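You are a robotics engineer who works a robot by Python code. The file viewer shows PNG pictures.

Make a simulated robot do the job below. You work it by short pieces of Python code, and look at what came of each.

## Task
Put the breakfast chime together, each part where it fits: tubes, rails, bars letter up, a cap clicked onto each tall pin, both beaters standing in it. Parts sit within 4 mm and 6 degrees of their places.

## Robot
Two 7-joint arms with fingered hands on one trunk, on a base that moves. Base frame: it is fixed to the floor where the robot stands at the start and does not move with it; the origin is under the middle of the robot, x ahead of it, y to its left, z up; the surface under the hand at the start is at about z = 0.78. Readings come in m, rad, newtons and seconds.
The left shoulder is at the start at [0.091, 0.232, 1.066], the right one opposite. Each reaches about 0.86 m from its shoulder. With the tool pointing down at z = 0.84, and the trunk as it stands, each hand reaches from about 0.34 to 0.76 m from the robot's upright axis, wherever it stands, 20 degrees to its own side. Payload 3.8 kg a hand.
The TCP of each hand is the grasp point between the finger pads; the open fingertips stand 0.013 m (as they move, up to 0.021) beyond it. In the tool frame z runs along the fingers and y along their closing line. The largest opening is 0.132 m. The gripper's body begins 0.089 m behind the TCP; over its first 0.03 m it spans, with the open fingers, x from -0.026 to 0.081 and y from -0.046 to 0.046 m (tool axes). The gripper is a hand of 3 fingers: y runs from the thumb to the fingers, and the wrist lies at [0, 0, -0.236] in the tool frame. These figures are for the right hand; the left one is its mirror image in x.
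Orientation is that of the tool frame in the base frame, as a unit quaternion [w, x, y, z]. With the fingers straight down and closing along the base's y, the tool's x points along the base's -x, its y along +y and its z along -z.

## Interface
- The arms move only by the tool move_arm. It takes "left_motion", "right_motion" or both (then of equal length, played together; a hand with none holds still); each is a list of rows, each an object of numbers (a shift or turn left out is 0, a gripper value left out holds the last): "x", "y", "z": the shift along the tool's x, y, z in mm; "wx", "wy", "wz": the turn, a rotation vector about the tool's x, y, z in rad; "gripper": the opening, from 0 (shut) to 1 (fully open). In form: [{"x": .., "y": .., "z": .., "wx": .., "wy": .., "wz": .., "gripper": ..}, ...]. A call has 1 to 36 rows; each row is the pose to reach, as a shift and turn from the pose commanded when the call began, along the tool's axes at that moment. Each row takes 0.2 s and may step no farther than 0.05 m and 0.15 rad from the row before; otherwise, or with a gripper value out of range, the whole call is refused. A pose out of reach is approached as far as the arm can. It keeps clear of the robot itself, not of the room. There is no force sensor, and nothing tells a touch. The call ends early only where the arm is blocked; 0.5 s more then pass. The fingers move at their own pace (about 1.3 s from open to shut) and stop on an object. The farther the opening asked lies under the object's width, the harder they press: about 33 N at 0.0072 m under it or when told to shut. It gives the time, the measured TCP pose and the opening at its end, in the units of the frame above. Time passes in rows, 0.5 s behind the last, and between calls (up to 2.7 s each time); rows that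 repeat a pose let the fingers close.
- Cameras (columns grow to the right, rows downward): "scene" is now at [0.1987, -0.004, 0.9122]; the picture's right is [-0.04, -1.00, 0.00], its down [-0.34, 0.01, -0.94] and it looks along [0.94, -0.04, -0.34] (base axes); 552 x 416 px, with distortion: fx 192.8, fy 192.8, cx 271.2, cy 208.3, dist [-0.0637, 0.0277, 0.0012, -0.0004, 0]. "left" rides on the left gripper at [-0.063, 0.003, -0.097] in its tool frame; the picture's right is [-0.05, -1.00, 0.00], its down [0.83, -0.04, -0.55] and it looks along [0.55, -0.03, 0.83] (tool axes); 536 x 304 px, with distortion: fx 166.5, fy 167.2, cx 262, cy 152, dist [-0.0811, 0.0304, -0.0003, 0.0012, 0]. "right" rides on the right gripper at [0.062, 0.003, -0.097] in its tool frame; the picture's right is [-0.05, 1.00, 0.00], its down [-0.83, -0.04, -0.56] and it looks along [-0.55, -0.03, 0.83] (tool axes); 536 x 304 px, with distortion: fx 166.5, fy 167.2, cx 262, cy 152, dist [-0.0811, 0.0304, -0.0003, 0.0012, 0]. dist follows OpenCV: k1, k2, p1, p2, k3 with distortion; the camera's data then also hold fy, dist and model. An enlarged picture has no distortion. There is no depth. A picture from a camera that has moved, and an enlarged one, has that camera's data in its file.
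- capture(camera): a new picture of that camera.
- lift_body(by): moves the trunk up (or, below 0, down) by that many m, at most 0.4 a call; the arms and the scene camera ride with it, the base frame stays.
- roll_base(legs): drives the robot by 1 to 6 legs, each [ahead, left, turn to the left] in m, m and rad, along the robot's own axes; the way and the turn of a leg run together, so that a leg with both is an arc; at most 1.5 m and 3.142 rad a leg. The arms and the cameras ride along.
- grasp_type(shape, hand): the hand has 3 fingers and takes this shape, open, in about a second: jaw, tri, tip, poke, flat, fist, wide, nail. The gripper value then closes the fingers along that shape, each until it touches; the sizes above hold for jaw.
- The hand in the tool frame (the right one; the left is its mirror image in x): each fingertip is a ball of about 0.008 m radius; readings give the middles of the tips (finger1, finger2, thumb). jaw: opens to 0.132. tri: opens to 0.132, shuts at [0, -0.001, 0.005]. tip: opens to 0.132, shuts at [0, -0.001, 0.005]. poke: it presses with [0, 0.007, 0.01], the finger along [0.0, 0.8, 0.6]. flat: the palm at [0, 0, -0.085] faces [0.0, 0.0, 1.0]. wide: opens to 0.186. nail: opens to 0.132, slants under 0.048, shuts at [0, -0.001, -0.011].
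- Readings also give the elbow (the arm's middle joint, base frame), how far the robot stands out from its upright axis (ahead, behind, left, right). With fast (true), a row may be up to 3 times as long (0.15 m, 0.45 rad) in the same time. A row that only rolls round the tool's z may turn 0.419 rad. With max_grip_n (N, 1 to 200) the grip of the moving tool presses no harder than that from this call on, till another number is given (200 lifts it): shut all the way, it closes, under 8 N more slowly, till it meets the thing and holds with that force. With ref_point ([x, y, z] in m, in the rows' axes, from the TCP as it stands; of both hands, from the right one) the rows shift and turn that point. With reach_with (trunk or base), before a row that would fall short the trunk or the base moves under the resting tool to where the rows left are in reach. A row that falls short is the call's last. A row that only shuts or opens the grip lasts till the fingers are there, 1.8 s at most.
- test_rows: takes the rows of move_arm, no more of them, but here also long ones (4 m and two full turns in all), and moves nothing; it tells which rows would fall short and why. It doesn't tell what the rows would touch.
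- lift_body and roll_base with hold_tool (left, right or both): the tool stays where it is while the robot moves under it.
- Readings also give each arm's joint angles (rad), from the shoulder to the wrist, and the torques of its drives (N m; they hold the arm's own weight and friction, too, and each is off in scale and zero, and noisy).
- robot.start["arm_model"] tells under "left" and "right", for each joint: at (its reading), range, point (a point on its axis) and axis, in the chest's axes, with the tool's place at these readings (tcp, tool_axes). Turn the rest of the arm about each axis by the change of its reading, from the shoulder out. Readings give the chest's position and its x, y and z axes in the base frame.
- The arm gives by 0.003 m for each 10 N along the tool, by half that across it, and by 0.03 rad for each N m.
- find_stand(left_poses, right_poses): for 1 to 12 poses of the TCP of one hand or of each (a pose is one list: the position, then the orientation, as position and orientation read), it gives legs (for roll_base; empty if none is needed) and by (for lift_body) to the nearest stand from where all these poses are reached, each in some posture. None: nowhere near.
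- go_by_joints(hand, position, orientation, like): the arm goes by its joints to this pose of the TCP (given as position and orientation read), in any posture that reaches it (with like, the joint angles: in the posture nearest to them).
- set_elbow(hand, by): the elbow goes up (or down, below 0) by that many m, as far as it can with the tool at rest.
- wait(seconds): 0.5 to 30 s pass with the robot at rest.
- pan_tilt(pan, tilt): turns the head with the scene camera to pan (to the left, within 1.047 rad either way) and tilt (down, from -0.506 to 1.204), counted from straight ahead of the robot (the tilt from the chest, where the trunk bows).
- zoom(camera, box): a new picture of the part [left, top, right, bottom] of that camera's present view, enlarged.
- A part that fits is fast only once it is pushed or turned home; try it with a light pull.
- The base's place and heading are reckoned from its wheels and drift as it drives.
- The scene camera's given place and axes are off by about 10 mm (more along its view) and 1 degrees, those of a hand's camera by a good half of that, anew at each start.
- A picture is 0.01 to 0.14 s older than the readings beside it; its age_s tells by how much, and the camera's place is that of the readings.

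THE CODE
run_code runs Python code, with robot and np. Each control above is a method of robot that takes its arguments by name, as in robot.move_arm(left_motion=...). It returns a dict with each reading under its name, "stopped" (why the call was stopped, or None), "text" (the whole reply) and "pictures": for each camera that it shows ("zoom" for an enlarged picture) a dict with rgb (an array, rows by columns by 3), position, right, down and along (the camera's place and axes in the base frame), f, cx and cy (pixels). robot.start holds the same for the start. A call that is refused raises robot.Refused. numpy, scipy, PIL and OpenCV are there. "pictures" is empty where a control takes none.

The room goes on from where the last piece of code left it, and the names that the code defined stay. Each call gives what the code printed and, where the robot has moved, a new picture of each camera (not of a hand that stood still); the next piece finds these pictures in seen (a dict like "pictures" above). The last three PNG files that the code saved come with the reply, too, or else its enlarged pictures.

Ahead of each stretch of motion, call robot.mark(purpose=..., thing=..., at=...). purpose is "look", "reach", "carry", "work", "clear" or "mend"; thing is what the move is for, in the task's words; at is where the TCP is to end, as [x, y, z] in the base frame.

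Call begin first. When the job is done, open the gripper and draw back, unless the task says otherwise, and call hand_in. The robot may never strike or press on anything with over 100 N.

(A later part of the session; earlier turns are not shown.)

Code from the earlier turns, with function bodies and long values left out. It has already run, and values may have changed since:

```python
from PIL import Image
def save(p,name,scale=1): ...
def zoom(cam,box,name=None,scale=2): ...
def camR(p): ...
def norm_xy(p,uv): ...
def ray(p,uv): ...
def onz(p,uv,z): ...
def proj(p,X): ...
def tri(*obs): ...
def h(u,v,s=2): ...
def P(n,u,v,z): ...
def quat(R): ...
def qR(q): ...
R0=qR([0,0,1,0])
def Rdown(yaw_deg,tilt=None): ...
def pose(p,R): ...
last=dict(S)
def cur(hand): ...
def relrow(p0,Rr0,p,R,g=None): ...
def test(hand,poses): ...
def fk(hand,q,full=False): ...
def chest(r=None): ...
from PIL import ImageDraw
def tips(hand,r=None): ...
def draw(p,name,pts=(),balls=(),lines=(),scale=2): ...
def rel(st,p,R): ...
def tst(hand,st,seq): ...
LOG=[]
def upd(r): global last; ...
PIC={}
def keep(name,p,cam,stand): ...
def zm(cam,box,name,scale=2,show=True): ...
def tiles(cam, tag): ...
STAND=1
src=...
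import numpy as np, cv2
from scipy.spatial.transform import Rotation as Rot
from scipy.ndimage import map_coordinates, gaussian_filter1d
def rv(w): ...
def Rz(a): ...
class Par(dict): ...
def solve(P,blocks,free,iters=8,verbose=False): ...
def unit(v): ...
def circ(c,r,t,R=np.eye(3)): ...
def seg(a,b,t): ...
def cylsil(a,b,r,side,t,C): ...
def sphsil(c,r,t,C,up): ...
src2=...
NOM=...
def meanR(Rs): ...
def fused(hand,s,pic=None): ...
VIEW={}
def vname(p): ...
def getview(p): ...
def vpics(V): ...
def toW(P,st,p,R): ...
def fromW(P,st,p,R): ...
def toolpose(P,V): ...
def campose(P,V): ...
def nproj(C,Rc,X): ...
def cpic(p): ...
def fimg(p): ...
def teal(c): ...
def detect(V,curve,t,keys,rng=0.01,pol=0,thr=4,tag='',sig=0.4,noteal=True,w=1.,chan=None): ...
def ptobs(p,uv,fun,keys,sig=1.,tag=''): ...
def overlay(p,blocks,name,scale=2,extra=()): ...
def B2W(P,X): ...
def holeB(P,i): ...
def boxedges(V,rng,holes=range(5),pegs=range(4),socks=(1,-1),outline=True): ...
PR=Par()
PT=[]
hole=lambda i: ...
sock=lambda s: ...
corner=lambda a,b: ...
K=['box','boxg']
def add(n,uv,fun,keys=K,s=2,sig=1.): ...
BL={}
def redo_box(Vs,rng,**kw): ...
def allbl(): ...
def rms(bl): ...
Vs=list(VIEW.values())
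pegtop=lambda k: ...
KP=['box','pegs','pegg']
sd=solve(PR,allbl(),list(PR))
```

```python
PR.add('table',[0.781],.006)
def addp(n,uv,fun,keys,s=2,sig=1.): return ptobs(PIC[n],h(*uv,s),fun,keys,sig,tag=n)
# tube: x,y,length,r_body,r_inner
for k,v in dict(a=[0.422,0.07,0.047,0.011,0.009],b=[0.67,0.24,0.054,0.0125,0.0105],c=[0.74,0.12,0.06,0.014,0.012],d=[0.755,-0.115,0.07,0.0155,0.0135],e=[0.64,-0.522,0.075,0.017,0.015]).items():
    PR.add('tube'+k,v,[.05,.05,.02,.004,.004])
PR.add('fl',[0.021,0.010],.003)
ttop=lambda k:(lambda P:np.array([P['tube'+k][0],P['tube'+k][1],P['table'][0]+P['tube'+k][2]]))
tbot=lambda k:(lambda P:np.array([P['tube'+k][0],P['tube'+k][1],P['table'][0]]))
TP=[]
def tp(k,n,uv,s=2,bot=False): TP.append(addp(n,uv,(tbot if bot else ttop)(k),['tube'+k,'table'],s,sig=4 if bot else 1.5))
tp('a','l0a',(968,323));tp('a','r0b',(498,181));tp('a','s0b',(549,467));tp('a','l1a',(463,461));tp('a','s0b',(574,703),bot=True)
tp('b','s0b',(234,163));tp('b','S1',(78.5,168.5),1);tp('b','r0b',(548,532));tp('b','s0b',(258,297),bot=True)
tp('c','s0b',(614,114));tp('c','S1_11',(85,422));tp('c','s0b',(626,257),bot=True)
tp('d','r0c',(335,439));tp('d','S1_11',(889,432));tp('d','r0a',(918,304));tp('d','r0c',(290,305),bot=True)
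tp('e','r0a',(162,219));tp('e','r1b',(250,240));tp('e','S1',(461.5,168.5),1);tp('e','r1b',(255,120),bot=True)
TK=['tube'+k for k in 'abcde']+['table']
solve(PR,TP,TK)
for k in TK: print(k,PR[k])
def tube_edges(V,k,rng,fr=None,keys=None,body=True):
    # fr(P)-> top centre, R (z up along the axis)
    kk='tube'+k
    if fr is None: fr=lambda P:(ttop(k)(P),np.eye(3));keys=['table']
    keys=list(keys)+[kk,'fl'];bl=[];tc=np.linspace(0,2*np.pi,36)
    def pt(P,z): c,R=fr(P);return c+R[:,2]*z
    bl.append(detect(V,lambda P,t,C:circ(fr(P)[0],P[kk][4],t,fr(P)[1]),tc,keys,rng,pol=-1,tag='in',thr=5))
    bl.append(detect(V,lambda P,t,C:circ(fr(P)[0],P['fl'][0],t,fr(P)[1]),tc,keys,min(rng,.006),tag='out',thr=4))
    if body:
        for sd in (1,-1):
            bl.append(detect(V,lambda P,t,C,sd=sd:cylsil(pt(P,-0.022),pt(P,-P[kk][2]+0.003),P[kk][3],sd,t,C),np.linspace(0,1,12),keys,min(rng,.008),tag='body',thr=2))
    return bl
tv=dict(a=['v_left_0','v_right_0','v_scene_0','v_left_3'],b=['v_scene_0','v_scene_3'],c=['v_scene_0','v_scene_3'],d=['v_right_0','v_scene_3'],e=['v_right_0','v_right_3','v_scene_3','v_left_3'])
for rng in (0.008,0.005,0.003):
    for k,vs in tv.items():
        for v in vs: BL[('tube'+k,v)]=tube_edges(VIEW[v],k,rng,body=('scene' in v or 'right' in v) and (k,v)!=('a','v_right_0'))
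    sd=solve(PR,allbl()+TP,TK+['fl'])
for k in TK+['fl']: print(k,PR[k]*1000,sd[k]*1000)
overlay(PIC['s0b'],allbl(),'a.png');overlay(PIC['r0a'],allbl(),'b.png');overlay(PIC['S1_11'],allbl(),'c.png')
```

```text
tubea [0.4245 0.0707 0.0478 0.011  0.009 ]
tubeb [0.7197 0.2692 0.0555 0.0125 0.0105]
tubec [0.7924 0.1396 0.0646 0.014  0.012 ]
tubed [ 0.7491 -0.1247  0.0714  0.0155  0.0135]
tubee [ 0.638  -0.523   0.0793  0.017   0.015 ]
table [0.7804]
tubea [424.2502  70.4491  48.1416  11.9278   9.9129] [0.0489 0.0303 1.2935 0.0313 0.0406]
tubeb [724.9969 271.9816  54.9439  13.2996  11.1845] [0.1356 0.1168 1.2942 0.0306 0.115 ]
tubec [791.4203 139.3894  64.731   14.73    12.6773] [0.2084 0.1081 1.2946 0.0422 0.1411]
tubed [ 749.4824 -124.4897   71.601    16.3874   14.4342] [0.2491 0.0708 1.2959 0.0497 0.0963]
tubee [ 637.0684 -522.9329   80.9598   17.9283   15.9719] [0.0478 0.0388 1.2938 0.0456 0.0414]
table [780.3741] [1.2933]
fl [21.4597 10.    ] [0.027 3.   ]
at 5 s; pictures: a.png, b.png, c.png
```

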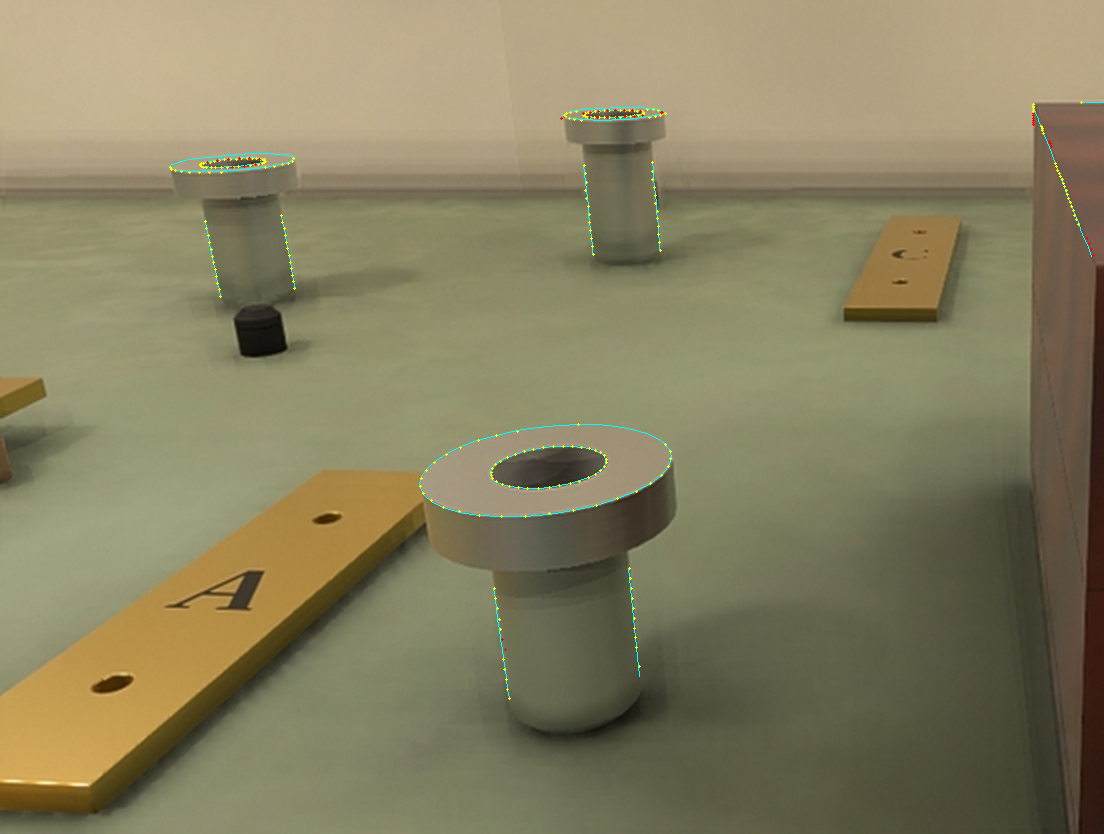

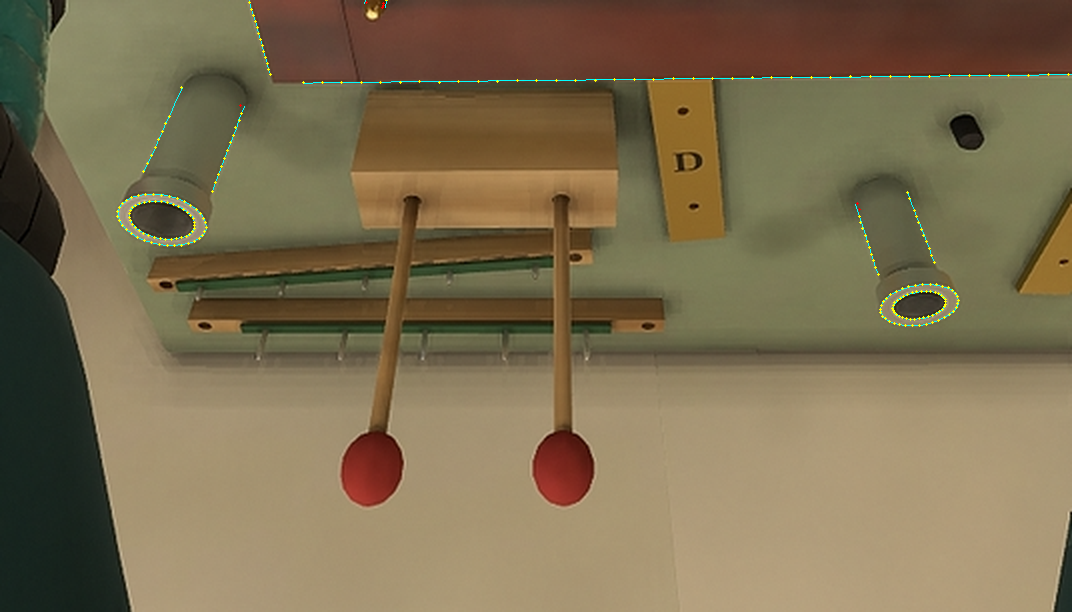

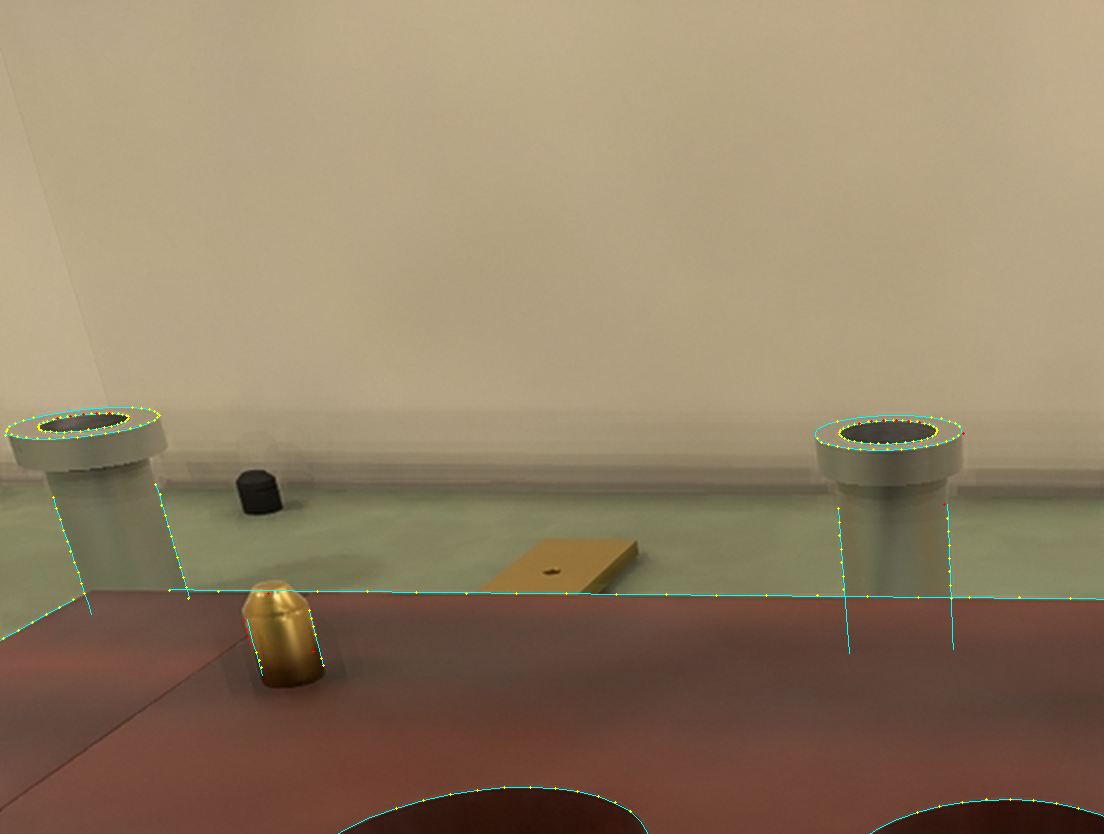

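```python
src3=r'''
from scipy.spatial.transform import Slerp
GRIP={'left':1.0,'right':1.0}
EST={}
def stn(): return 'stand%d'%STAND
def est(hand):
    """best estimate of the present tool pose in the world"""
    n='v_%s_%d'%(hand,len(LOG))
    if n in VIEW: return toolpose(PR,VIEW[n])
    return toW(PR,stn(),*fused(hand,last))
def path(p0,R_0,g0,wps,smooth=1.6,n=None):
    """wps: (p,R,g,step_m). Returns poses per row, corners rounded"""
    ts=[0];ps=[np.array(p0)];Rs=[R_0];gs=[g0]
    for w in wps:
        p,R,g,v=w;p=ps[-1] if p is None else np.array(p,float);R=Rs[-1] if R is None else R;g=gs[-1] if g is None else g
        a=Rot.from_matrix(Rs[-1].T@R).magnitude()
        ts.append(ts[-1]+max(np.linalg.norm(p-ps[-1])/v,a/0.135,0.05));ps.append(p);Rs.append(R);gs.append(g)
    ts=np.array(ts);N=n or int(np.ceil(ts[-1]+smooth-1e-6));ts=ts*(N-smooth)/ts[-1]
    sl=Slerp(ts,Rot.from_matrix(np.array(Rs)));ps=np.array(ps);out=[]
    for k in range(1,N+1):
        tt=np.clip(k-np.linspace(0,smooth,21),0,ts[-1])
        out.append((np.array([np.interp(tt,ts,ps[:,i]).mean() for i in range(3)]),sl(tt).mean().as_matrix(),float(np.interp(tt,ts,gs).mean())))
    return out
def rows_for(hand,wps,smooth=1.6,n=None,ref=None):
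    p0,R_0=ref or est(hand);ps=path(p0,R_0,GRIP[hand],wps,smooth,n)
    useg=any(w[2] is not None for w in wps)
    return [relrow(p0,R_0,p,R,min(1,max(0,g)) if useg else None) for p,R,g in ps],ps
def rowpose(r): return np.array([r.get(k,0) for k in 'xyz'])/1000,rv([r.get(k,0) for k in ('wx','wy','wz')])
def check(hand,wps,**kw):
    rows,_=rows_for(hand,wps,**kw);n=len(rows)
    if n>36: rows=[rows[int(round(i))] for i in np.linspace(0,n-1,36)]
    return n,robot.test_rows(**{hand+'_motion':rows})['text'].split('\n')[0]
def show(hand):
    p,R=est(hand);e=Rot.from_matrix(R@R0.T).as_euler('xyz',degrees=True)
    print(hand,'t',last['clock'],'p',p*1000,'rpy',np.round(e,2),'open',last[hand+'_opening'],'tips',last[hand+'_fingertips'],'q',last[hand+'_joint angles'],'tq',last[hand+'_joint torques'])
def go(hand,wps,smooth=1.6,test=True,extra=(),**kw):
    rows,ps=rows_for(hand,wps,smooth)
    rows=rows+[dict(rows[-1],**e) for e in extra]
    if test:
        rr=rows if len(rows)<=36 else [rows[int(round(i))] for i in np.linspace(0,len(rows)-1,36)]
        t=robot.test_rows(**{hand+'_motion':rr})['text'].split('\n')[0]
        if 'every row' not in t: raise RuntimeError(t)
    while rows:
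        k=len(rows) if len(rows)<=36 else int(np.ceil(len(rows)/2)) if len(rows)<=72 else 36
        part,rows=rows[:k],rows[k:]
        r=upd(robot.move_arm(**{hand+'_motion':part},**kw))
        for q in part:
            if 'gripper' in q: GRIP[hand]=q['gripper']
        if r.get('stopped'): print(r['text'][:400]);break
        if rows:
            pe,Re=rowpose(part[-1]);rows=[relrow(pe,Re,*rowpose(q),q.get('gripper')) for q in rows]
    show(hand);print('  miss mm',(est(hand)[0]-ps[-1][0])*1000)
    return r
def grip(hand,g,n=1,**kw):
    r=upd(robot.move_arm(**{hand+'_motion':[{'gripper':float(g)}]*n},**kw));GRIP[hand]=g;show(hand);return r
def mark(purpose,thing,at):
    p,_=fromW(PR,stn(),np.array(at,float),np.eye(3));robot.mark(purpose=purpose,thing=thing,at=[round(float(v),4) for v in p])
def snap(cam,nx=3,ny=3):
    """whole view plus enlarged tiles"""
    tag='%s%d'%(cam[0].upper(),len(LOG))+'_'
    p=keep(tag,robot.capture(camera=cam)['pictures'][cam],cam,STAND);V=getview(p)
    W,H=(552,416) if cam=='scene' else (536,304)
    for j in range(ny):
        for i in range(nx): zm(cam,[i*W/nx,j*H/ny,(i+1)*W/nx,(j+1)*H/ny],f'{tag}{j}{i}',show=False)
    V['full']=p;return V
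def zat(V,X,half,name=None):
    """enlarge round the world point X; half: half height of the box in px"""
    cam=V['cam'];W,H=(552,416) if cam=='scene' else (536,304);u,v=proj(cpic(V['full']),np.array(X))[0]
    hw=half*W/H;u=np.clip(u,hw,W-hw);v=np.clip(v,half,H-half)
    return zm(cam,[u-hw,v-half,u+hw,v+half],name or '%s_z%d'%(V['name'],len(PIC)),show=False)
def G(w): return w/0.132
'''
open('ba3.py','w').write(src3); exec(src3)
ta=ttop('a')(PR)
wps=[([0.47,0.03,1.03],Rdown(-65),G(0.07),0.04),(ta+[0,0,0.065],Rdown(-90),G(0.07),0.035)]
print(check('left',wps))
mark('reach','smallest tube',ta)
go('left',wps);
```

```text
(15, 'every row is in reach')
left t 8.4 p [424.4061  71.8007 893.2887] rpy [  0.24  -0.09 -89.95] open 0.0694 tips [[-0.0118, 0.043, 0.0053], [0.0115, 0.0423, 0.005], [-0.0001, -0.0441, 0.0035]] q [1.386, 1.634, -0.848, 2.51, -1.44, 1.501, -1.881] tq [6.16, 5.61, 7.44, 1.14, -0.16, 0.08, 0.03]
  miss mm [ 0.1559  1.3516 -0.2271]
at 8 s; pictures: scene, left
```

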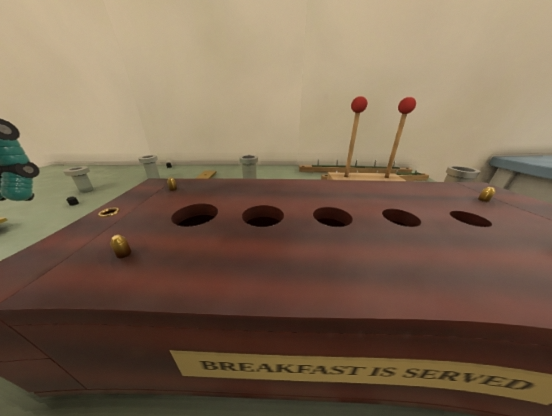

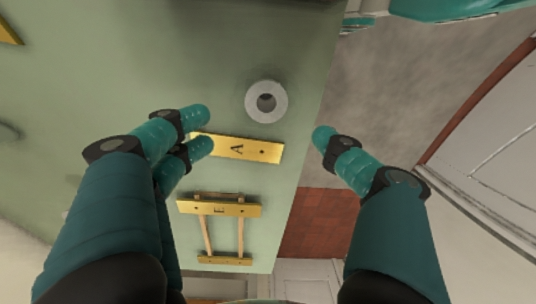

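```python
V=snap('left');Vs_=snap('scene');print(V['name'])
zat(V,ttop('a')(PR),30,'ta1')
src4=r'''
def barfr(k): return lambda P:(np.array([P['bar'+k][0],P['bar'+k][1],P['bar'+k][2]]),Rz(P['bar'+k][3]))
def barpt(fr,X): return lambda P:(lambda c,R:c+R@np.array(X(P),float))(*fr(P))
def bar_edges(V,k,rng,fr=None,keys=None,holes=(1,-1),outline=True,tl=np.linspace(.04,.96,24)):
    g='barg'+k
    if fr is None: fr=barfr(k);keys=['bar'+k]
    keys=list(keys)+[g,'barw'];bl=[];tc=np.linspace(0,2*np.pi,24)
    pt=lambda P,x,y,z=0:(lambda c,R:c+R@np.array([x,y,z]))(*fr(P))
    for s in holes:
        bl.append(detect(V,lambda P,t,C,s=s:circ(pt(P,s*P[g][1]+P[g][2],0),P['barw'][1],t,fr(P)[1]),tc,keys,min(rng,.008),pol=-1,tag='hole',thr=6))
    if outline:
        C,_=campose(PR,V);c,R=fr(PR);Cb=R.T@(C-c)
        cs=[(1,1),(1,-1),(-1,-1),(-1,1)]
        for i in range(4):
            a,b=cs[i],cs[(i+1)%4];m=(np.array(a)+b)/2
            vis=(Cb[:2]@m)>(abs(m)@[PR[g][0],PR['barw'][0]])   # side face seen: its outline is the lower edge
            cn=lambda P,c_,vis=vis:pt(P,c_[0]*P[g][0],c_[1]*P['barw'][0],-P['barw'][2] if vis else 0)
            bl.append(detect(V,lambda P,t,C,a=a,b=b,cn=cn:seg(cn(P,a),cn(P,b),t),tl if i%2 else np.linspace(.15,.85,8),keys,rng,tag='side%d'%i,thr=3,chan=[1,0,-1],w=.3 if vis else 1))
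    return bl
'''
open('ba4.py','w').write(src4); exec(src4)
PR.add('barw',[0.016,0.0033,0.005],[.002,.001,.001])
init=dict(A=[0.46,0.155,0.786,-0.12,0.068,0.038],E=[0.497,0.285,0.798,-0.04,0.078,0.043],G=[0.503,0.51,0.798,-0.04,0.073,0.041],C=[0.79,0.01,0.786,0.1,0.087,0.048],D=[0.71,-0.245,0.786,0.1,0.083,0.046])
for k,v in init.items():
    PR.add('bar'+k,v[:4],[.03,.03,.005,.3]);PR.add('barg'+k,v[4:]+[0],[.01,.01,.003])
BP=[]
def bh(k,n,uv,s_,s=2): BP.append(addp(n,uv,barpt(barfr(k),lambda P:[s_*P['barg'+k][1],0,0]),['bar'+k,'barg'+k],s,sig=1.5))
def bc(k,n,uv,a,b,s=2): BP.append(addp(n,uv,barpt(barfr(k),lambda P:[a*P['barg'+k][0],b*P['barw'][0],0]),['bar'+k,'barg'+k,'barw'],s,sig=2))
bh('A','l0a',(841,305),-1);bh('A','r0b',(583,139),-1);bh('A','s0b',(112,683),-1);bh('A','l0a',(841,169),1);bh('A','r0b',(487,252),1);bh('A','s0b',(327,518),1)
bc('A','l0a',(808,100),1,1);bc('A','l0a',(815,349),-1,1);bc('A','l0a',(870,357),-1,-1)
bh('E','l0a',(623,243),-1);bh('E','r0b',(804,188),-1);bh('E','s0a',(507,507),-1);bh('E','l0a',(579,60),1);bh('E','r0b',(682,309),1);bh('E','s0a',(891,338),1)
bc('E','s0a',(163,610),-1,1);bc('E','s0a',(395,610),-1,-1);bc('E','s0a',(1072,293),1,-1)
bh('G','l0a',(233,202),-1);bh('G','l0a',(139,19),1);bh('G','r0b',(1050,301),1);bc('G','l0a',(232,261),-1,1);bc('G','l0a',(297,266),-1,-1);bc('G','s0a',(152,299),1,-1)
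bh('C','s0b',(919,232),1);bh('C','s0b',(900,282),-1);bh('C','r0c',(513,385),1);bh('C','S1_11',(551,571),1);bc('C','s0b',(845,308),-1,1);bc('C','s0b',(937,308),-1,-1);bc('C','r0c',(520,425),1,1);bc('C','S1_11',(637,540),1,-1)
bh('D','r0a',(683,111),-1);bh('D','r0a',(694,206),1);bh('D','r1b',(833,145),-1);bh('D','r1b',(810,284),1);bh('D','l1a',(963,74),-1);bc('D','l1a',(929,153),-1,1);bc('D','r1b',(836,328),1,1)
BK=['bar'+k for k in 'AEGCD']+['barg'+k for k in 'AEGCD']+['barw']
solve(PR,BP,BK)
for k in BK: print(k,PR[k]*1000)
n=V['full'];nm=[k for k in PIC if PIC[k] is n][0]
NP=[addp(nm,(266,101),ttop('a'),['tubea','table'],1),addp(nm,(262,152),barpt(barfr('A'),lambda P:[-P['bargA'][1],0,0]),['barA','bargA'],1)]
sd=solve(PR,allbl()+TP+BP+NP,list(PR))
bv=dict(A=['v_left_0','v_right_0','v_scene_0',V['name']],E=['v_left_0','v_right_0','v_scene_0','v_left_3',V['name']],G=['v_left_0','v_left_3',V['name']],C=['v_right_0','v_scene_0'],D=['v_right_0','v_right_3','v_left_3'])
for rng in (0.008,0.004):
    for k,vs in bv.items():
        for v in vs: BL[('bar'+k,v)]=bar_edges(VIEW[v],k,rng)
    BL[('tubea',V['name'])]=tube_edges(V,'a',rng,body=False)
    redo_box([Vs_],rng*1.5)
    sd=solve(PR,allbl()+TP+BP,list(PR))
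for k in PR:
    if not k.startswith('v_'): print(k,PR[k]*1000,sd[k]*1000)
overlay(PIC['ta1'],allbl(),'a.png');overlay(PIC[nm+'11'],allbl(),'b.png');overlay(PIC[nm+'21'],allbl(),'c.png')
```

```text
v_left_4
barA [ 461.9124  152.6724  785.5596 -109.919 ]
barE [498.3056 280.8793 797.3301 -34.8099]
barG [506.1838 506.7449 796.7918 -50.3806]
barC [772.1807  10.8153 785.4806 -70.6529]
barD [ 704.2378 -247.896   785.0505  109.5735]
bargA [67.2378 37.297   0.    ]
bargE [77.0729 42.7794  0.    ]
bargG [73.9878 40.089   0.    ]
bargC [87.6495 48.3387  0.    ]
bargD [82.1912 45.7018  0.    ]
barw [17.9078  3.3     5.    ]
he_left [ 8.4308 -0.1554 -1.5374  1.6689  4.2854 -0.1629] [0.8953 0.7665 1.914  0.9125 0.9535 4.1268]
he_right [ 2.2173 -1.9593  4.7457  3.6584  1.3302 -5.7462] [2.2443 1.8169 1.8917 1.0615 1.0912 4.1493]
he_scene [-7.1341 -6.7704 -0.421  -2.4387 -7.3215 -2.4784] [1.4492 1.6472 1.4411 0.8871 3.7609 1.9599]
stand0 [ 1.7612 -3.4277 -2.4825] [0.9431 0.8865 1.0476]
stand1 [0. 0. 0.] [0.001 0.001 0.001]
box [ 438.6636 -227.73    880.5172  -27.7403] [1.2138 1.0785 1.7064 4.0967]
boxg [ 56.0601 205.1972  85.0056 188.1707   7.0944   5.       1.0339  -0.0401] [0.1519 0.5551 0.2305 0.5106 0.0334 2.     0.0367 0.0215]
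hr [18.5406 17.0438 15.5718 14.0865 12.598 ] [0.0545 0.0503 0.0465 0.0427 0.0393]
pegs [  50.4616  155.7512   34.8984 -155.3554  -49.6565  137.662   -36.3633 -138.0057] [0.1588 0.4251 0.1088 0.4249 0.1408 0.3752 0.1263 0.3837]
pegg [ 3.7637 16.    ] [0.0158 2.    ]
table [781.2084] [2.0954]
tubea [420.7102  69.022   48.3732  11.929    9.9447] [0.8163 0.9394 1.3011 0.0441 0.0347]
tubeb [723.7971 273.9942  54.4061  13.3784  11.2713] [1.3586 1.1566 1.3035 0.0482 0.1133]
tubec [790.4024 140.5533  64.3666  14.7987  12.7509] [1.0654 1.1344 1.3067 0.0587 0.1419]
tubed [ 745.0304 -125.0042   72.1134   16.3206   14.3775] [0.9912 0.9863 1.314  0.0662 0.1026]
tubee [ 634.3105 -522.218    81.2836   17.8773   15.9164] [2.2605 1.5812 1.3138 0.0657 0.0586]
fl [21.4413 10.    ] [0.0629 3.    ]
barw [17.9138  3.2209  5.5669] [0.0558 0.0172 0.0495]
barA [ 457.8551  151.3501  786.425  -106.3635] [0.9385 0.912  1.7279 4.1634]
bargA [67.3211 37.1823 -0.0309] [0.1887 0.1085 0.0554]
barE [493.4763 279.7566 798.5243 -32.4526] [1.3141 1.0512 1.723  4.1582]
bargE [77.2255 42.7493  0.0563] [0.2171 0.1208 0.0596]
barG [500.5769 503.1022 798.638  -33.0618] [2.1464 1.5914 1.74   4.2612]
bargG [72.1583 39.9603  0.0335] [0.2146 0.1214 0.0795]
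barC [770.4748  11.0339 786.0226 -73.4002] [0.9248 1.0005 1.7309 4.3265]
bargC [87.0646 47.5011  0.1143] [0.4223 0.2224 0.3784]
barD [ 700.6658 -248.0679  786.2602  111.2992] [1.2703 1.0539 1.7321 4.2002]
bargD [82.3415 45.5294 -0.1169] [0.2568 0.1522 0.1234]
at 8 s; pictures: a.png, b.png, c.png
```

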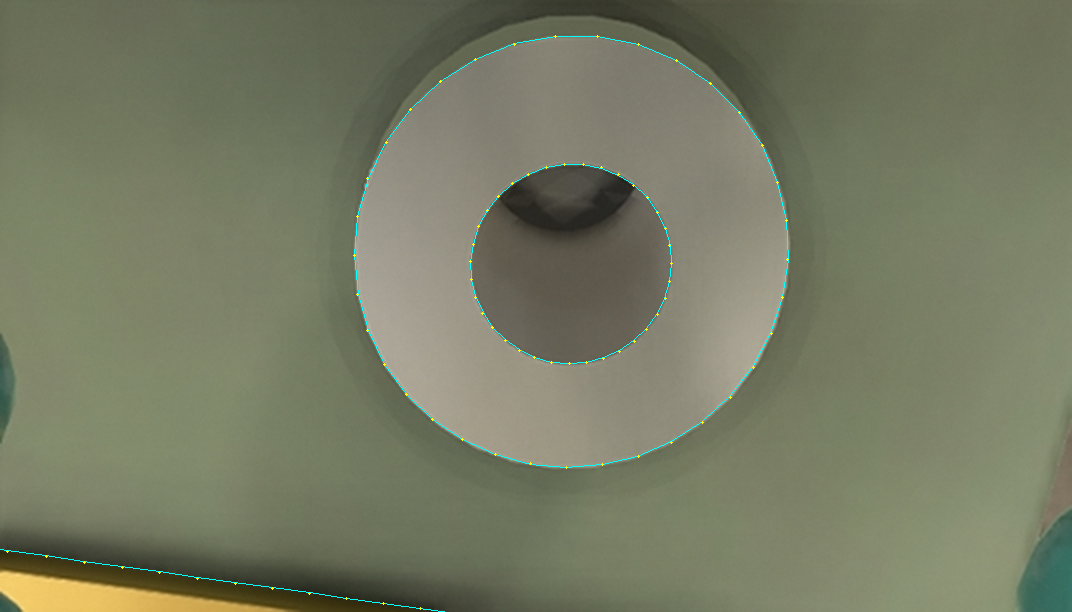

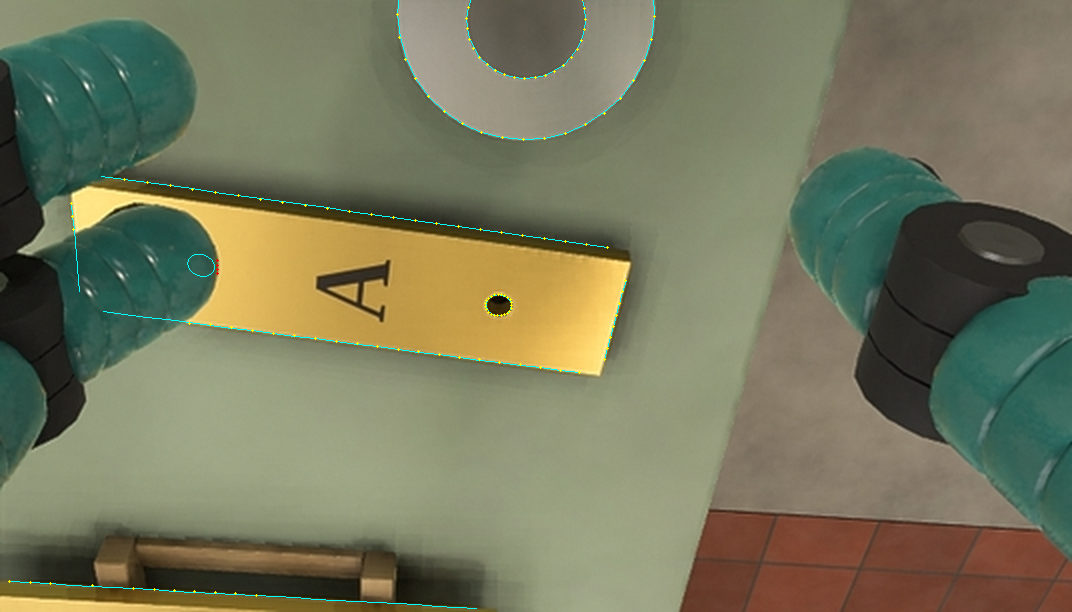

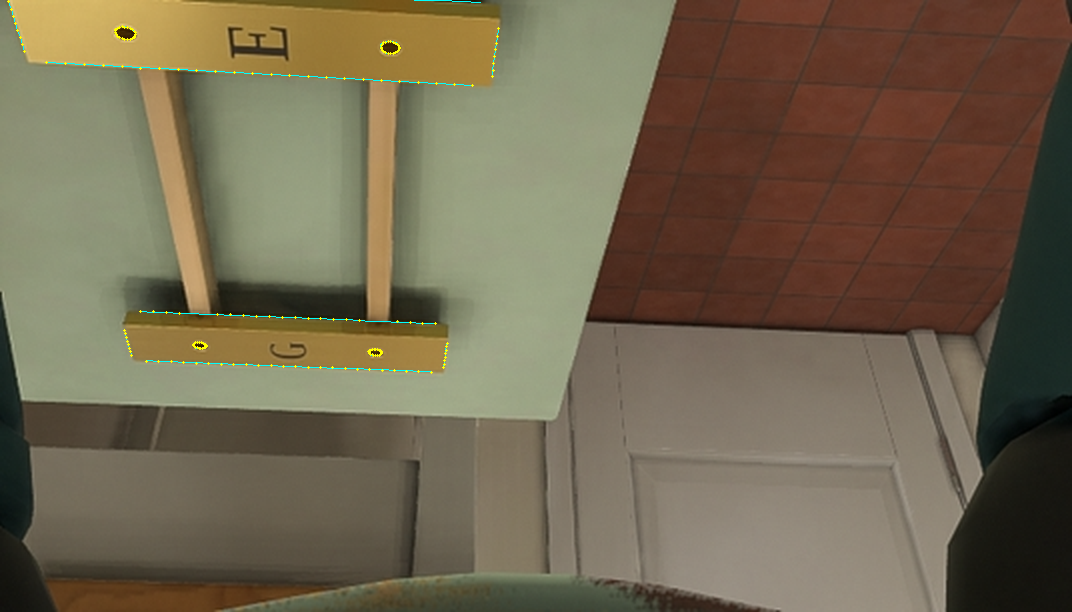

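```python
PR.add('tipr',[0.008],.001)
def tip_edges(V,rng=0.025,which=(0,1,2),span=0.9):
    hd=V['cam'];tp_=np.array(V['state'][hd+'_fingertips']);bl=[]
    for i in which:
        k='tip_%s_%d'%(V['name'],i)
        if k not in PR: PR.add(k,np.zeros(3),.0004)
        def cv_(P,t,C,i=i,k=k):
            p,R=toolpose(P,V);c=p+R@(tp_[i]+P[k]);d=R@np.array([0,-np.sign(tp_[i][1])*0.7,0.7])
            return sphsil(c,P['tipr'][0],t,C,d)
        bl.append(detect(V,cv_,np.linspace(-span,span,20),[k,'tipr'],rng,tag='tip',thr=3,noteal=False,chan=[1,-.5,-.5],sig=1.))
    return bl
for i,t in enumerate(last['left_fingertips']):
    p,R=toolpose(PR,V);zat(V,p+R@np.array(t),26,'tip%d'%i)
bl=tip_edges(V)
overlay(PIC['tip0'],bl,'a.png');overlay(PIC['tip2'],bl,'b.png')
BL[('tips',V['name'])]=bl
sd=solve(PR,allbl()+TP+BP,list(PR))
bl=BL[('tips',V['name'])]=tip_edges(V,0.01)
sd=solve(PR,allbl()+TP+BP,list(PR))
for k in ['he_left','tipr','table','box','tubea']+[k for k in PR if k.startswith('tip_')]: print(k,PR[k]*1000,sd[k]*1000)
overlay(PIC['tip0'],bl,'c.png')
```

```text
he_left [ 7.8859 -0.9254 -3.0447  1.7628  4.3169 -0.635 ] [0.381  0.2994 0.6867 0.9103 0.9525 2.8761]
tipr [7.7858] [0.15]
table [781.8298] [1.6413]
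box [ 438.6024 -228.7419  881.3723  -27.0635] [0.7806 0.637  0.9217 2.8259]
tubea [420.4036  68.5951  48.5044  11.953    9.9656] [0.6085 0.6351 1.298  0.0399 0.0306]
tip_v_left_4_0 [ 0.2927 -0.2873  0.023 ] [0.2593 0.2828 0.3744]
tip_v_left_4_1 [ 0.2291  0.2198 -0.2003] [0.2901 0.2741 0.3624]
tip_v_left_4_2 [-0.3446  0.2518  0.2322] [0.3168 0.368  0.3753]
at 8 s; pictures: a.png, b.png, c.png
```

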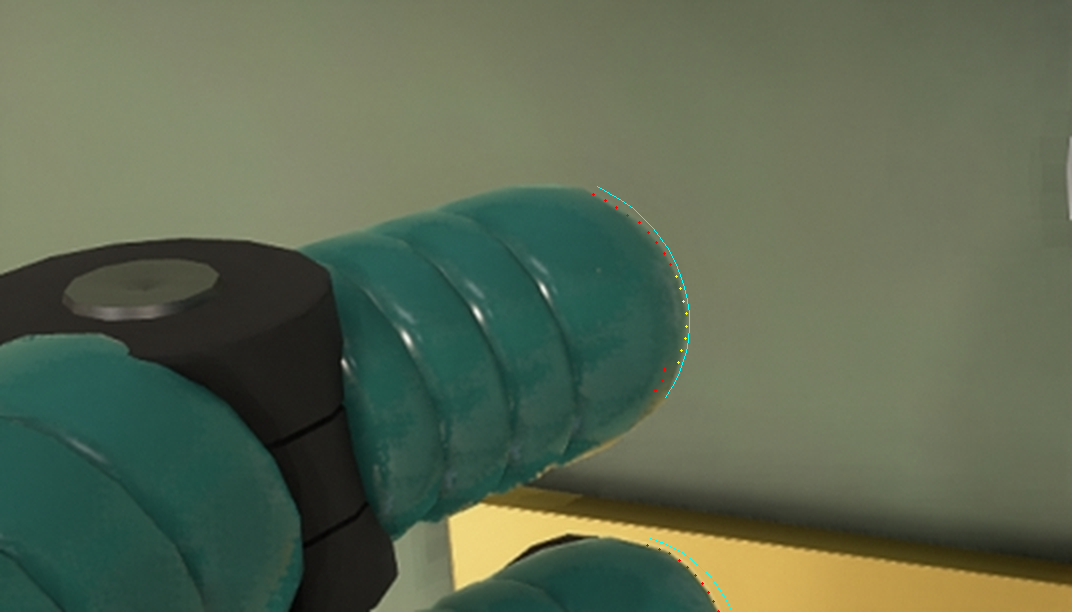

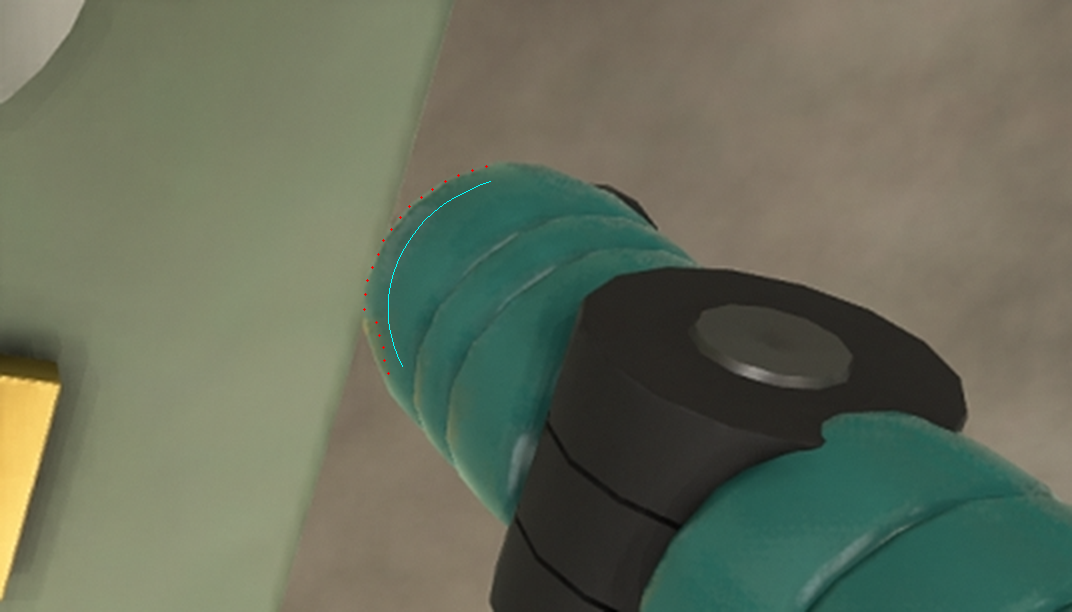

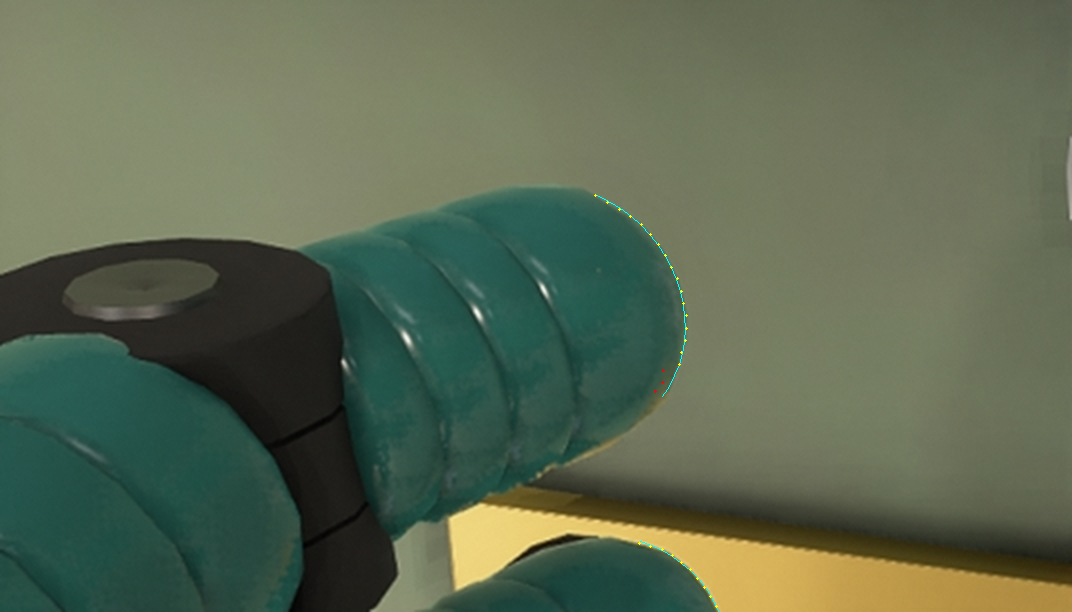

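```python
def tube_grasp_pose(k,R): return ttop(k)(PR)-R@np.array([0,0.0007,0])
R=Rdown(-90);pg=tube_grasp_pose('a',R);print(pg)
go('left',[(pg+[0,0,0.03],R,G(0.058),0.025),(pg,R,G(0.056),0.015)])
grip('left',0,max_grip_n=15)
V=snap('left',1,1);zat(V,ttop('a')(PR),50,'g');save(PIC['g'],'a.png',2)
```

```text
[0.4197 0.0686 0.8303]
left t 9.8 p [418.3924  66.8219 830.2511] rpy [ -0.06  -0.09 -89.92] open 0.0564 tips [[-0.0119, 0.0356, 0.0046], [0.0121, 0.0357, 0.0057], [-0.0007, -0.0365, 0.0033]] q [0.892, 1.354, -0.483, 2.506, -1.71, 1.705, -1.862] tq [6.16, 8.41, 7.57, 3.23, -0.01, 0.04, 0.04]
  miss mm [-1.3113 -1.7732 -0.0831]
left t 11.4 p [418.4089  66.6913 830.4316] rpy [ -0.09  -0.1  -89.92] open 0.0358 tips [[-0.0113, 0.0249, 0.0055], [0.0122, 0.0268, 0.0053], [0.0003, -0.0259, 0.0032]] q [0.892, 1.354, -0.483, 2.506, -1.709, 1.705, -1.862] tq [5.74, 7.66, 7.39, 3.01, -0.03, 0.04, -0.03]
at 11 s; pictures: scene, left, a.png
```

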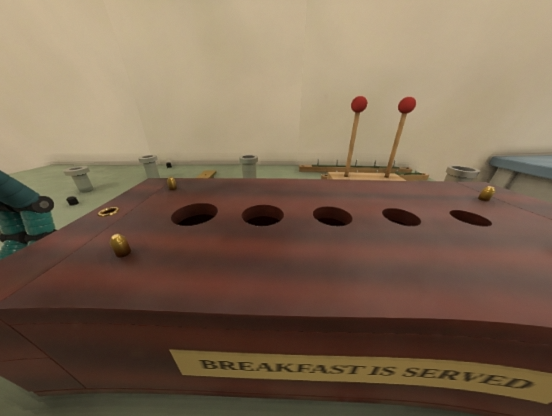

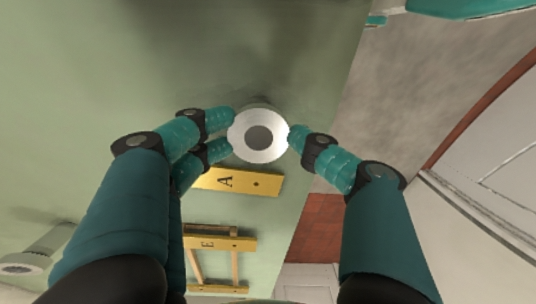

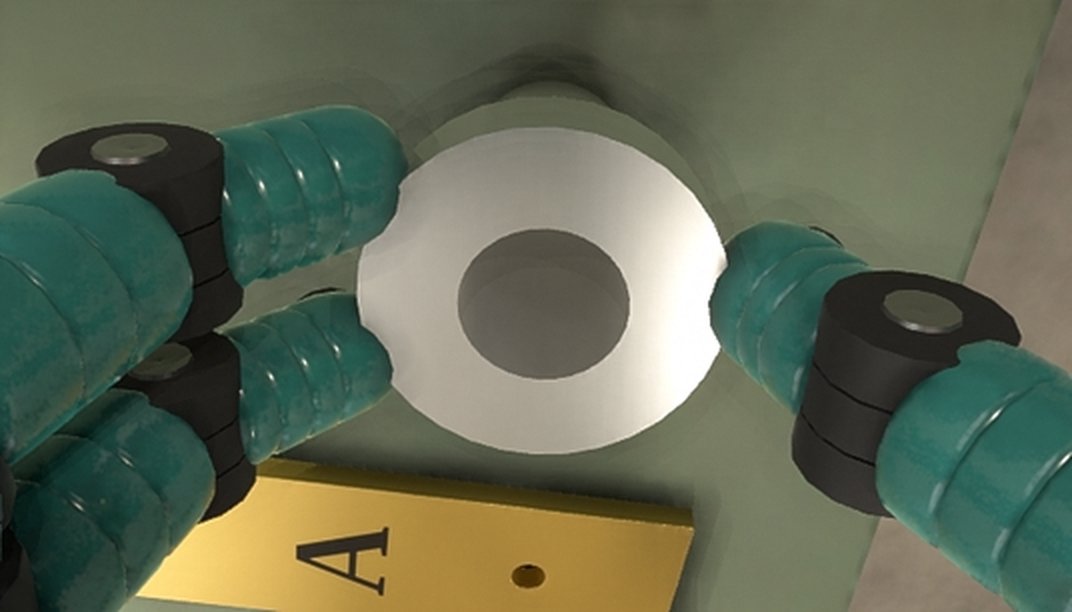

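```python
CH={};CHL={'left':[],'right':[]}
_ma=robot.move_arm
def chain(hand,row):
    p,R=CH[hand];d,Rd=rowpose(row);CH[hand]=(p+R@d,R@Rd)
def go(hand,wps,smooth=1.6,test=True,extra=(),ref=None,**kw):
    if hand not in CH: CH[hand]=est(hand)
    rows,ps=rows_for(hand,wps,smooth,ref=ref)
    rows=rows+[dict(rows[-1],**e) for e in extra]
    if test:
        rr=rows if len(rows)<=36 else [rows[int(round(i))] for i in np.linspace(0,len(rows)-1,36)]
        t=robot.test_rows(**{hand+'_motion':rr})['text'].split('\n')[0]
        if 'every row' not in t: raise RuntimeError(t)
    while rows:
        k=len(rows) if len(rows)<=36 else int(np.ceil(len(rows)/2)) if len(rows)<=72 else 36
        part,rows=rows[:k],rows[k:]
        r=upd(robot.move_arm(**{hand+'_motion':part},**kw));chain(hand,part[-1])
        for q in part:
            if 'gripper' in q: GRIP[hand]=q['gripper']
        if r.get('stopped'): print(r['text'][:400]);CH.pop(hand);break
        if rows:
            pe,Re=rowpose(part[-1]);rows=[relrow(pe,Re,*rowpose(q),q.get('gripper')) for q in rows]
    show(hand);print('  miss mm',(est(hand)[0]-ps[-1][0])*1000)
    if hand in CH: CHL[hand].append((len(LOG),CH[hand]))
    return r
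def holeW(i): return B2W(PR,holeB(PR,i))
R=Rdown(-90);hw=holeW(4);L=PR['tubea'][2]
p0,_=est('left')
wps=[([p0[0]+0.004,p0[1],0.90],R,None,0.03),([0.435,0.045,0.968],R,None,0.04),([hw[0],hw[1]+0.03,0.962],R,None,0.045),(hw+[-0.0007,0,L+0.012],R,None,0.025)]
print(check('left',wps))
mark('carry','smallest tube',hw+[0,0,0.012])
go('left',wps);
```

```text
(16, 'every row is in reach')
left t 15.1 p [ 433.4215 -341.1477  941.2132] rpy [ -0.39  -0.5  -89.78] open 0.0344 tips [[-0.0113, 0.0249, 0.0055], [0.0121, 0.0261, 0.0046], [-0.0006, -0.025, 0.0047]] q [2.105, 0.241, -1.162, 1.634, -1.482, 1.686, -1.285] tq [11.44, 2.64, 10.12, 2.54, 0.06, -0.42, -0.18]
  miss mm [-1.4409 -0.1017 -0.6634]
at 15 s; pictures: scene, left
```

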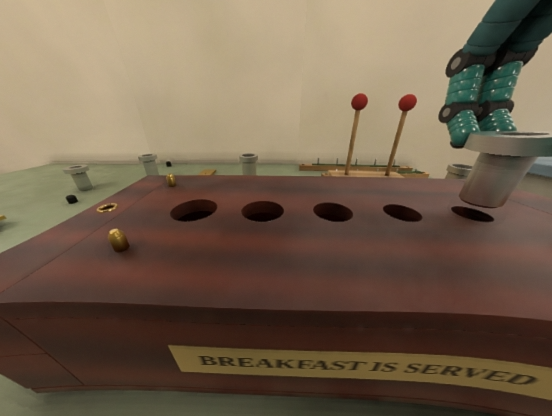

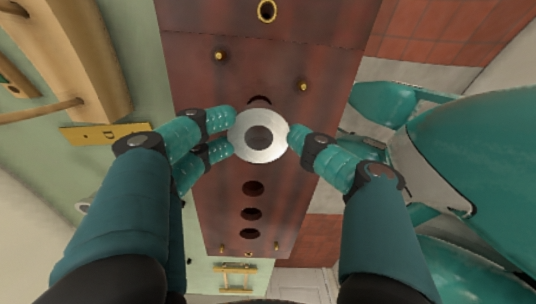

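```python
FLIP=np.diag([1.,-1,-1])
def heldfr(V,key,Rn=FLIP):
    def fr(P):
        p,R=toolpose(P,V);e=P[key];return p+R@e[:3],R@rv(e[3:6])@Rn
    return fr
def fit_views(Vs,rngs=(0.02,0.008,0.004),**kw):
    for rng in rngs:
        redo_box(Vs,rng,**kw)
        solve(PR,[b for V in Vs for b in BL[('box',V['name'])]],[V['name'] for V in Vs])
    for V in Vs: print(V['name'],rms(BL[('box',V['name'])]),PR[V['name']]*1000)
def tube_held_edges(V,Vh,k,key,rng):
    fr=heldfr(Vh,key);keys=[key]+Vh['keys'];kk='tube'+k
    if V is Vh: return tube_edges(V,k,rng,fr,keys,body=False)
    keys=keys+[kk,'fl'];pt=lambda P,z:(lambda c,R:c+R[:,2]*z)(*fr(P));bl=[]
    for sd in (1,-1):
        bl.append(detect(V,lambda P,t,C,sd=sd:cylsil(pt(P,-0.016),pt(P,-P[kk][2]+0.006),P[kk][3],sd,t,C),np.linspace(0,1,20),keys,rng,tag='body',thr=3))
    return bl
def measure_tube(hand,k,i,new=True):
    V=snap(hand);S_=snap('scene');key='held_tube'+k
    if key not in PR: PR.add(key,[0,0.0007,0,0,0,0],[.003,.003,.003,.05,.05,1e-5])
    c,_=heldfr(V,key)(PR);zat(V,c,32,'zt');zat(S_,c-[0,0,PR['tube'+k][2]*0.6],60,'zs')
    PIC['zt%d'%len(LOG)]=PIC['zt'];PIC['zs%d'%len(LOG)]=PIC['zs']
    fit_views([V,S_])
    for rng in (0.03,0.01,0.004):
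        BL[(key,V['name'])]=tube_held_edges(V,V,k,key,rng);solve(PR,BL[(key,V['name'])],[key])
    c,R=heldfr(V,key)(PR);print('hand cam only: tilt',np.degrees(R[:2,2]),'bottom-hole',(c-R[:,2]*PR['tube'+k][2]-holeW(i))*1000)
    for rng in (0.012,0.004):
        BL[(key,S_['name'])]=tube_held_edges(S_,V,k,key,rng)
        solve(PR,allbl(),[key,V['name'],S_['name']])
    c,R=heldfr(V,key)(PR);print('held',PR[key]*1000,rms(BL[(key,V['name'])]),rms(BL[(key,S_['name'])]))
    print('both: tilt',np.degrees(R[:2,2]),'bottom-hole',(c-R[:,2]*PR['tube'+k][2]-holeW(i))*1000,'top-hole',(c-holeW(i))*1000)
    overlay(PIC['zt'],allbl(),'a.png');overlay(PIC['zs'],allbl(),'b.png',scale=2)
    return V,S_
V,S_=measure_tube('left','a',4)
```

```text
v_left_7 (372, 0.23, 0.04) [ 0.482  -0.5631 -0.391   2.449  -1.3016 -0.4305]
v_scene_7 (394, 0.2, 0.03) [-0.0717 -0.1326  0.2788  0.1267  0.0097  0.2856]
hand cam only: tilt [0.3415 1.2654] bottom-hole [-0.3008 -0.0004 11.1856]
held [  1.2898   1.6236  -0.1605   2.1514 -10.7109  -0.    ] (62, 0.34, 0.0) (40, 1.32, 0.15)
both: tilt [0.4018 0.9204] bottom-hole [-0.3917  0.4186 10.9346] top-hole [-0.0515  1.1978 59.4315]
at 15 s; pictures: a.png, b.png
```

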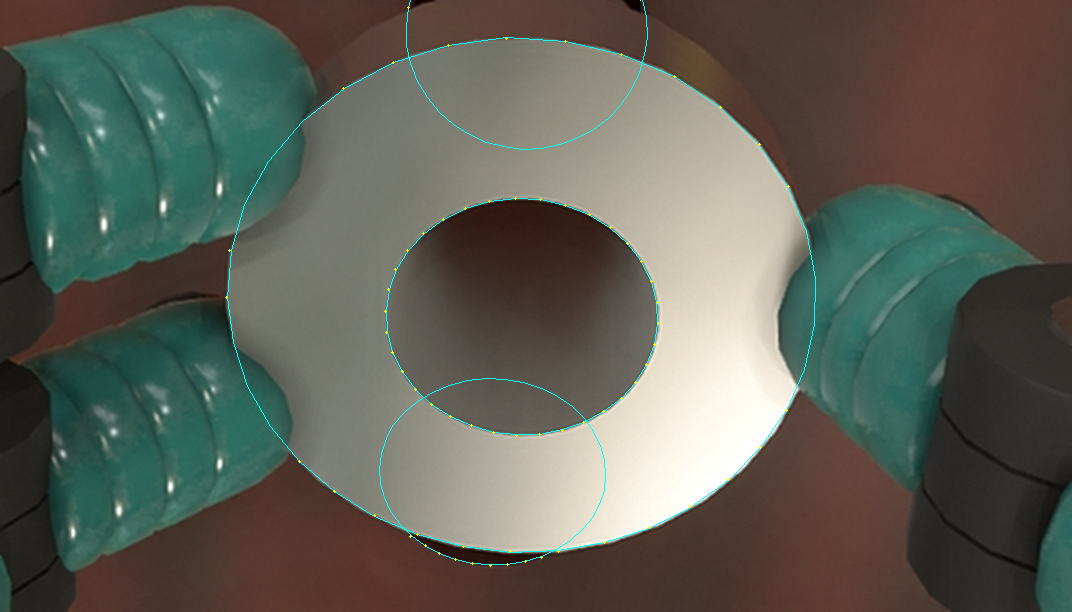

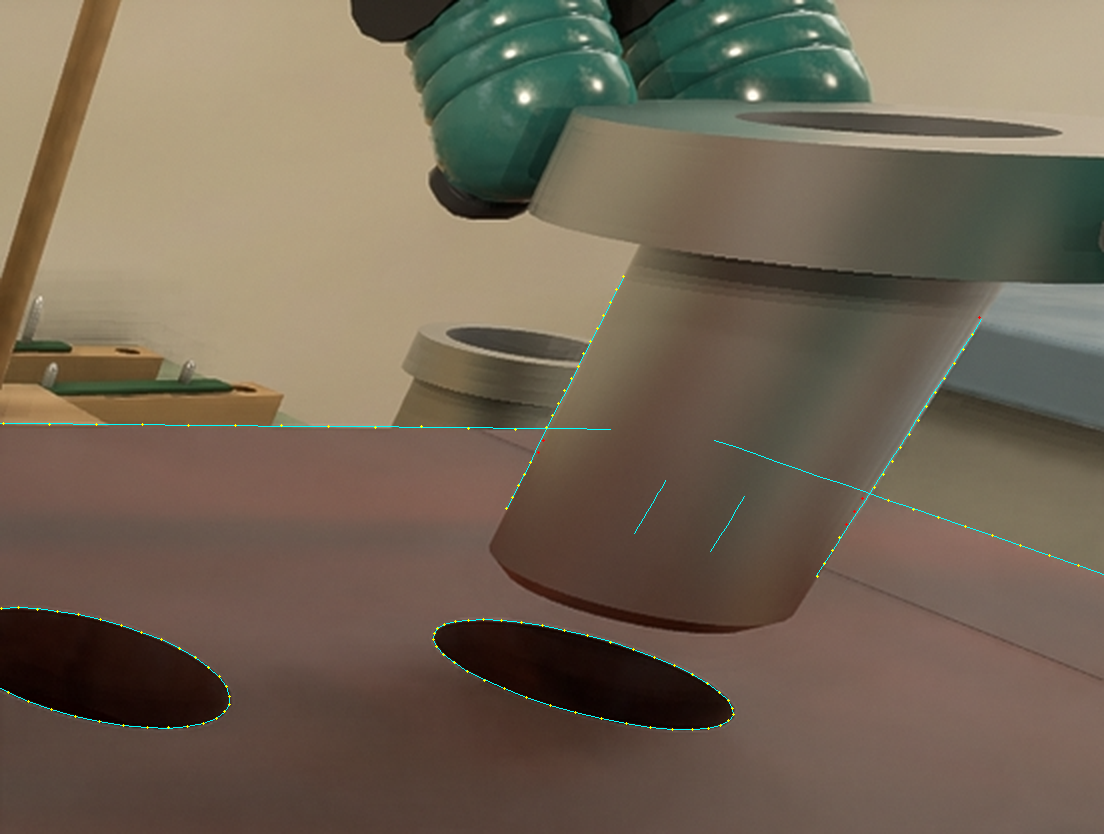

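```python
def tool_for(key,c,Robj,Rn=FLIP):
    """tool pose that puts the held thing at centre c with axes Robj"""
    e=PR[key];R=Robj@(rv(e[3:6])@Rn).T;return np.array(c)-R@e[:3],R
def level(Ro):
    a=np.cross(Ro[:,2],[0,0,1.]);return rv(a)@Ro
def insert_tube(hand,V,k,i):
    key='held_tube'+k;c,Ro=heldfr(V,key)(PR);Rl=level(Ro);L=PR['tube'+k][2]
    p1,R1=tool_for(key,holeW(i)+[0,0,L+0.005],Rl);p2,_=tool_for(key,holeW(i)+[0,0,L-0.008],Rl);p3,_=tool_for(key,holeW(i)+[0,0,0.015],Rl)
    return go(hand,[(p1,R1,None,0.006),(p2,R1,None,0.008),(p3,R1,None,0.014)])
r=insert_tube('left',V,'a',4)
```

```text
left t 16.8 p [ 434.9247 -342.9288  896.415 ] rpy [  0.38   1.09 -90.24] open 0.0343 tips [[-0.0113, 0.0249, 0.0055], [0.0121, 0.0261, 0.0046], [-0.0006, -0.025, 0.0047]] q [2.054, 0.208, -1.241, 1.627, -1.55, 1.644, -1.29] tq [11.85, 4.09, 10.11, 1.58, -0.31, 0.09, -0.03]
  miss mm [ 0.9804 -0.5883  0.2204]
at 17 s; pictures: scene, left
```

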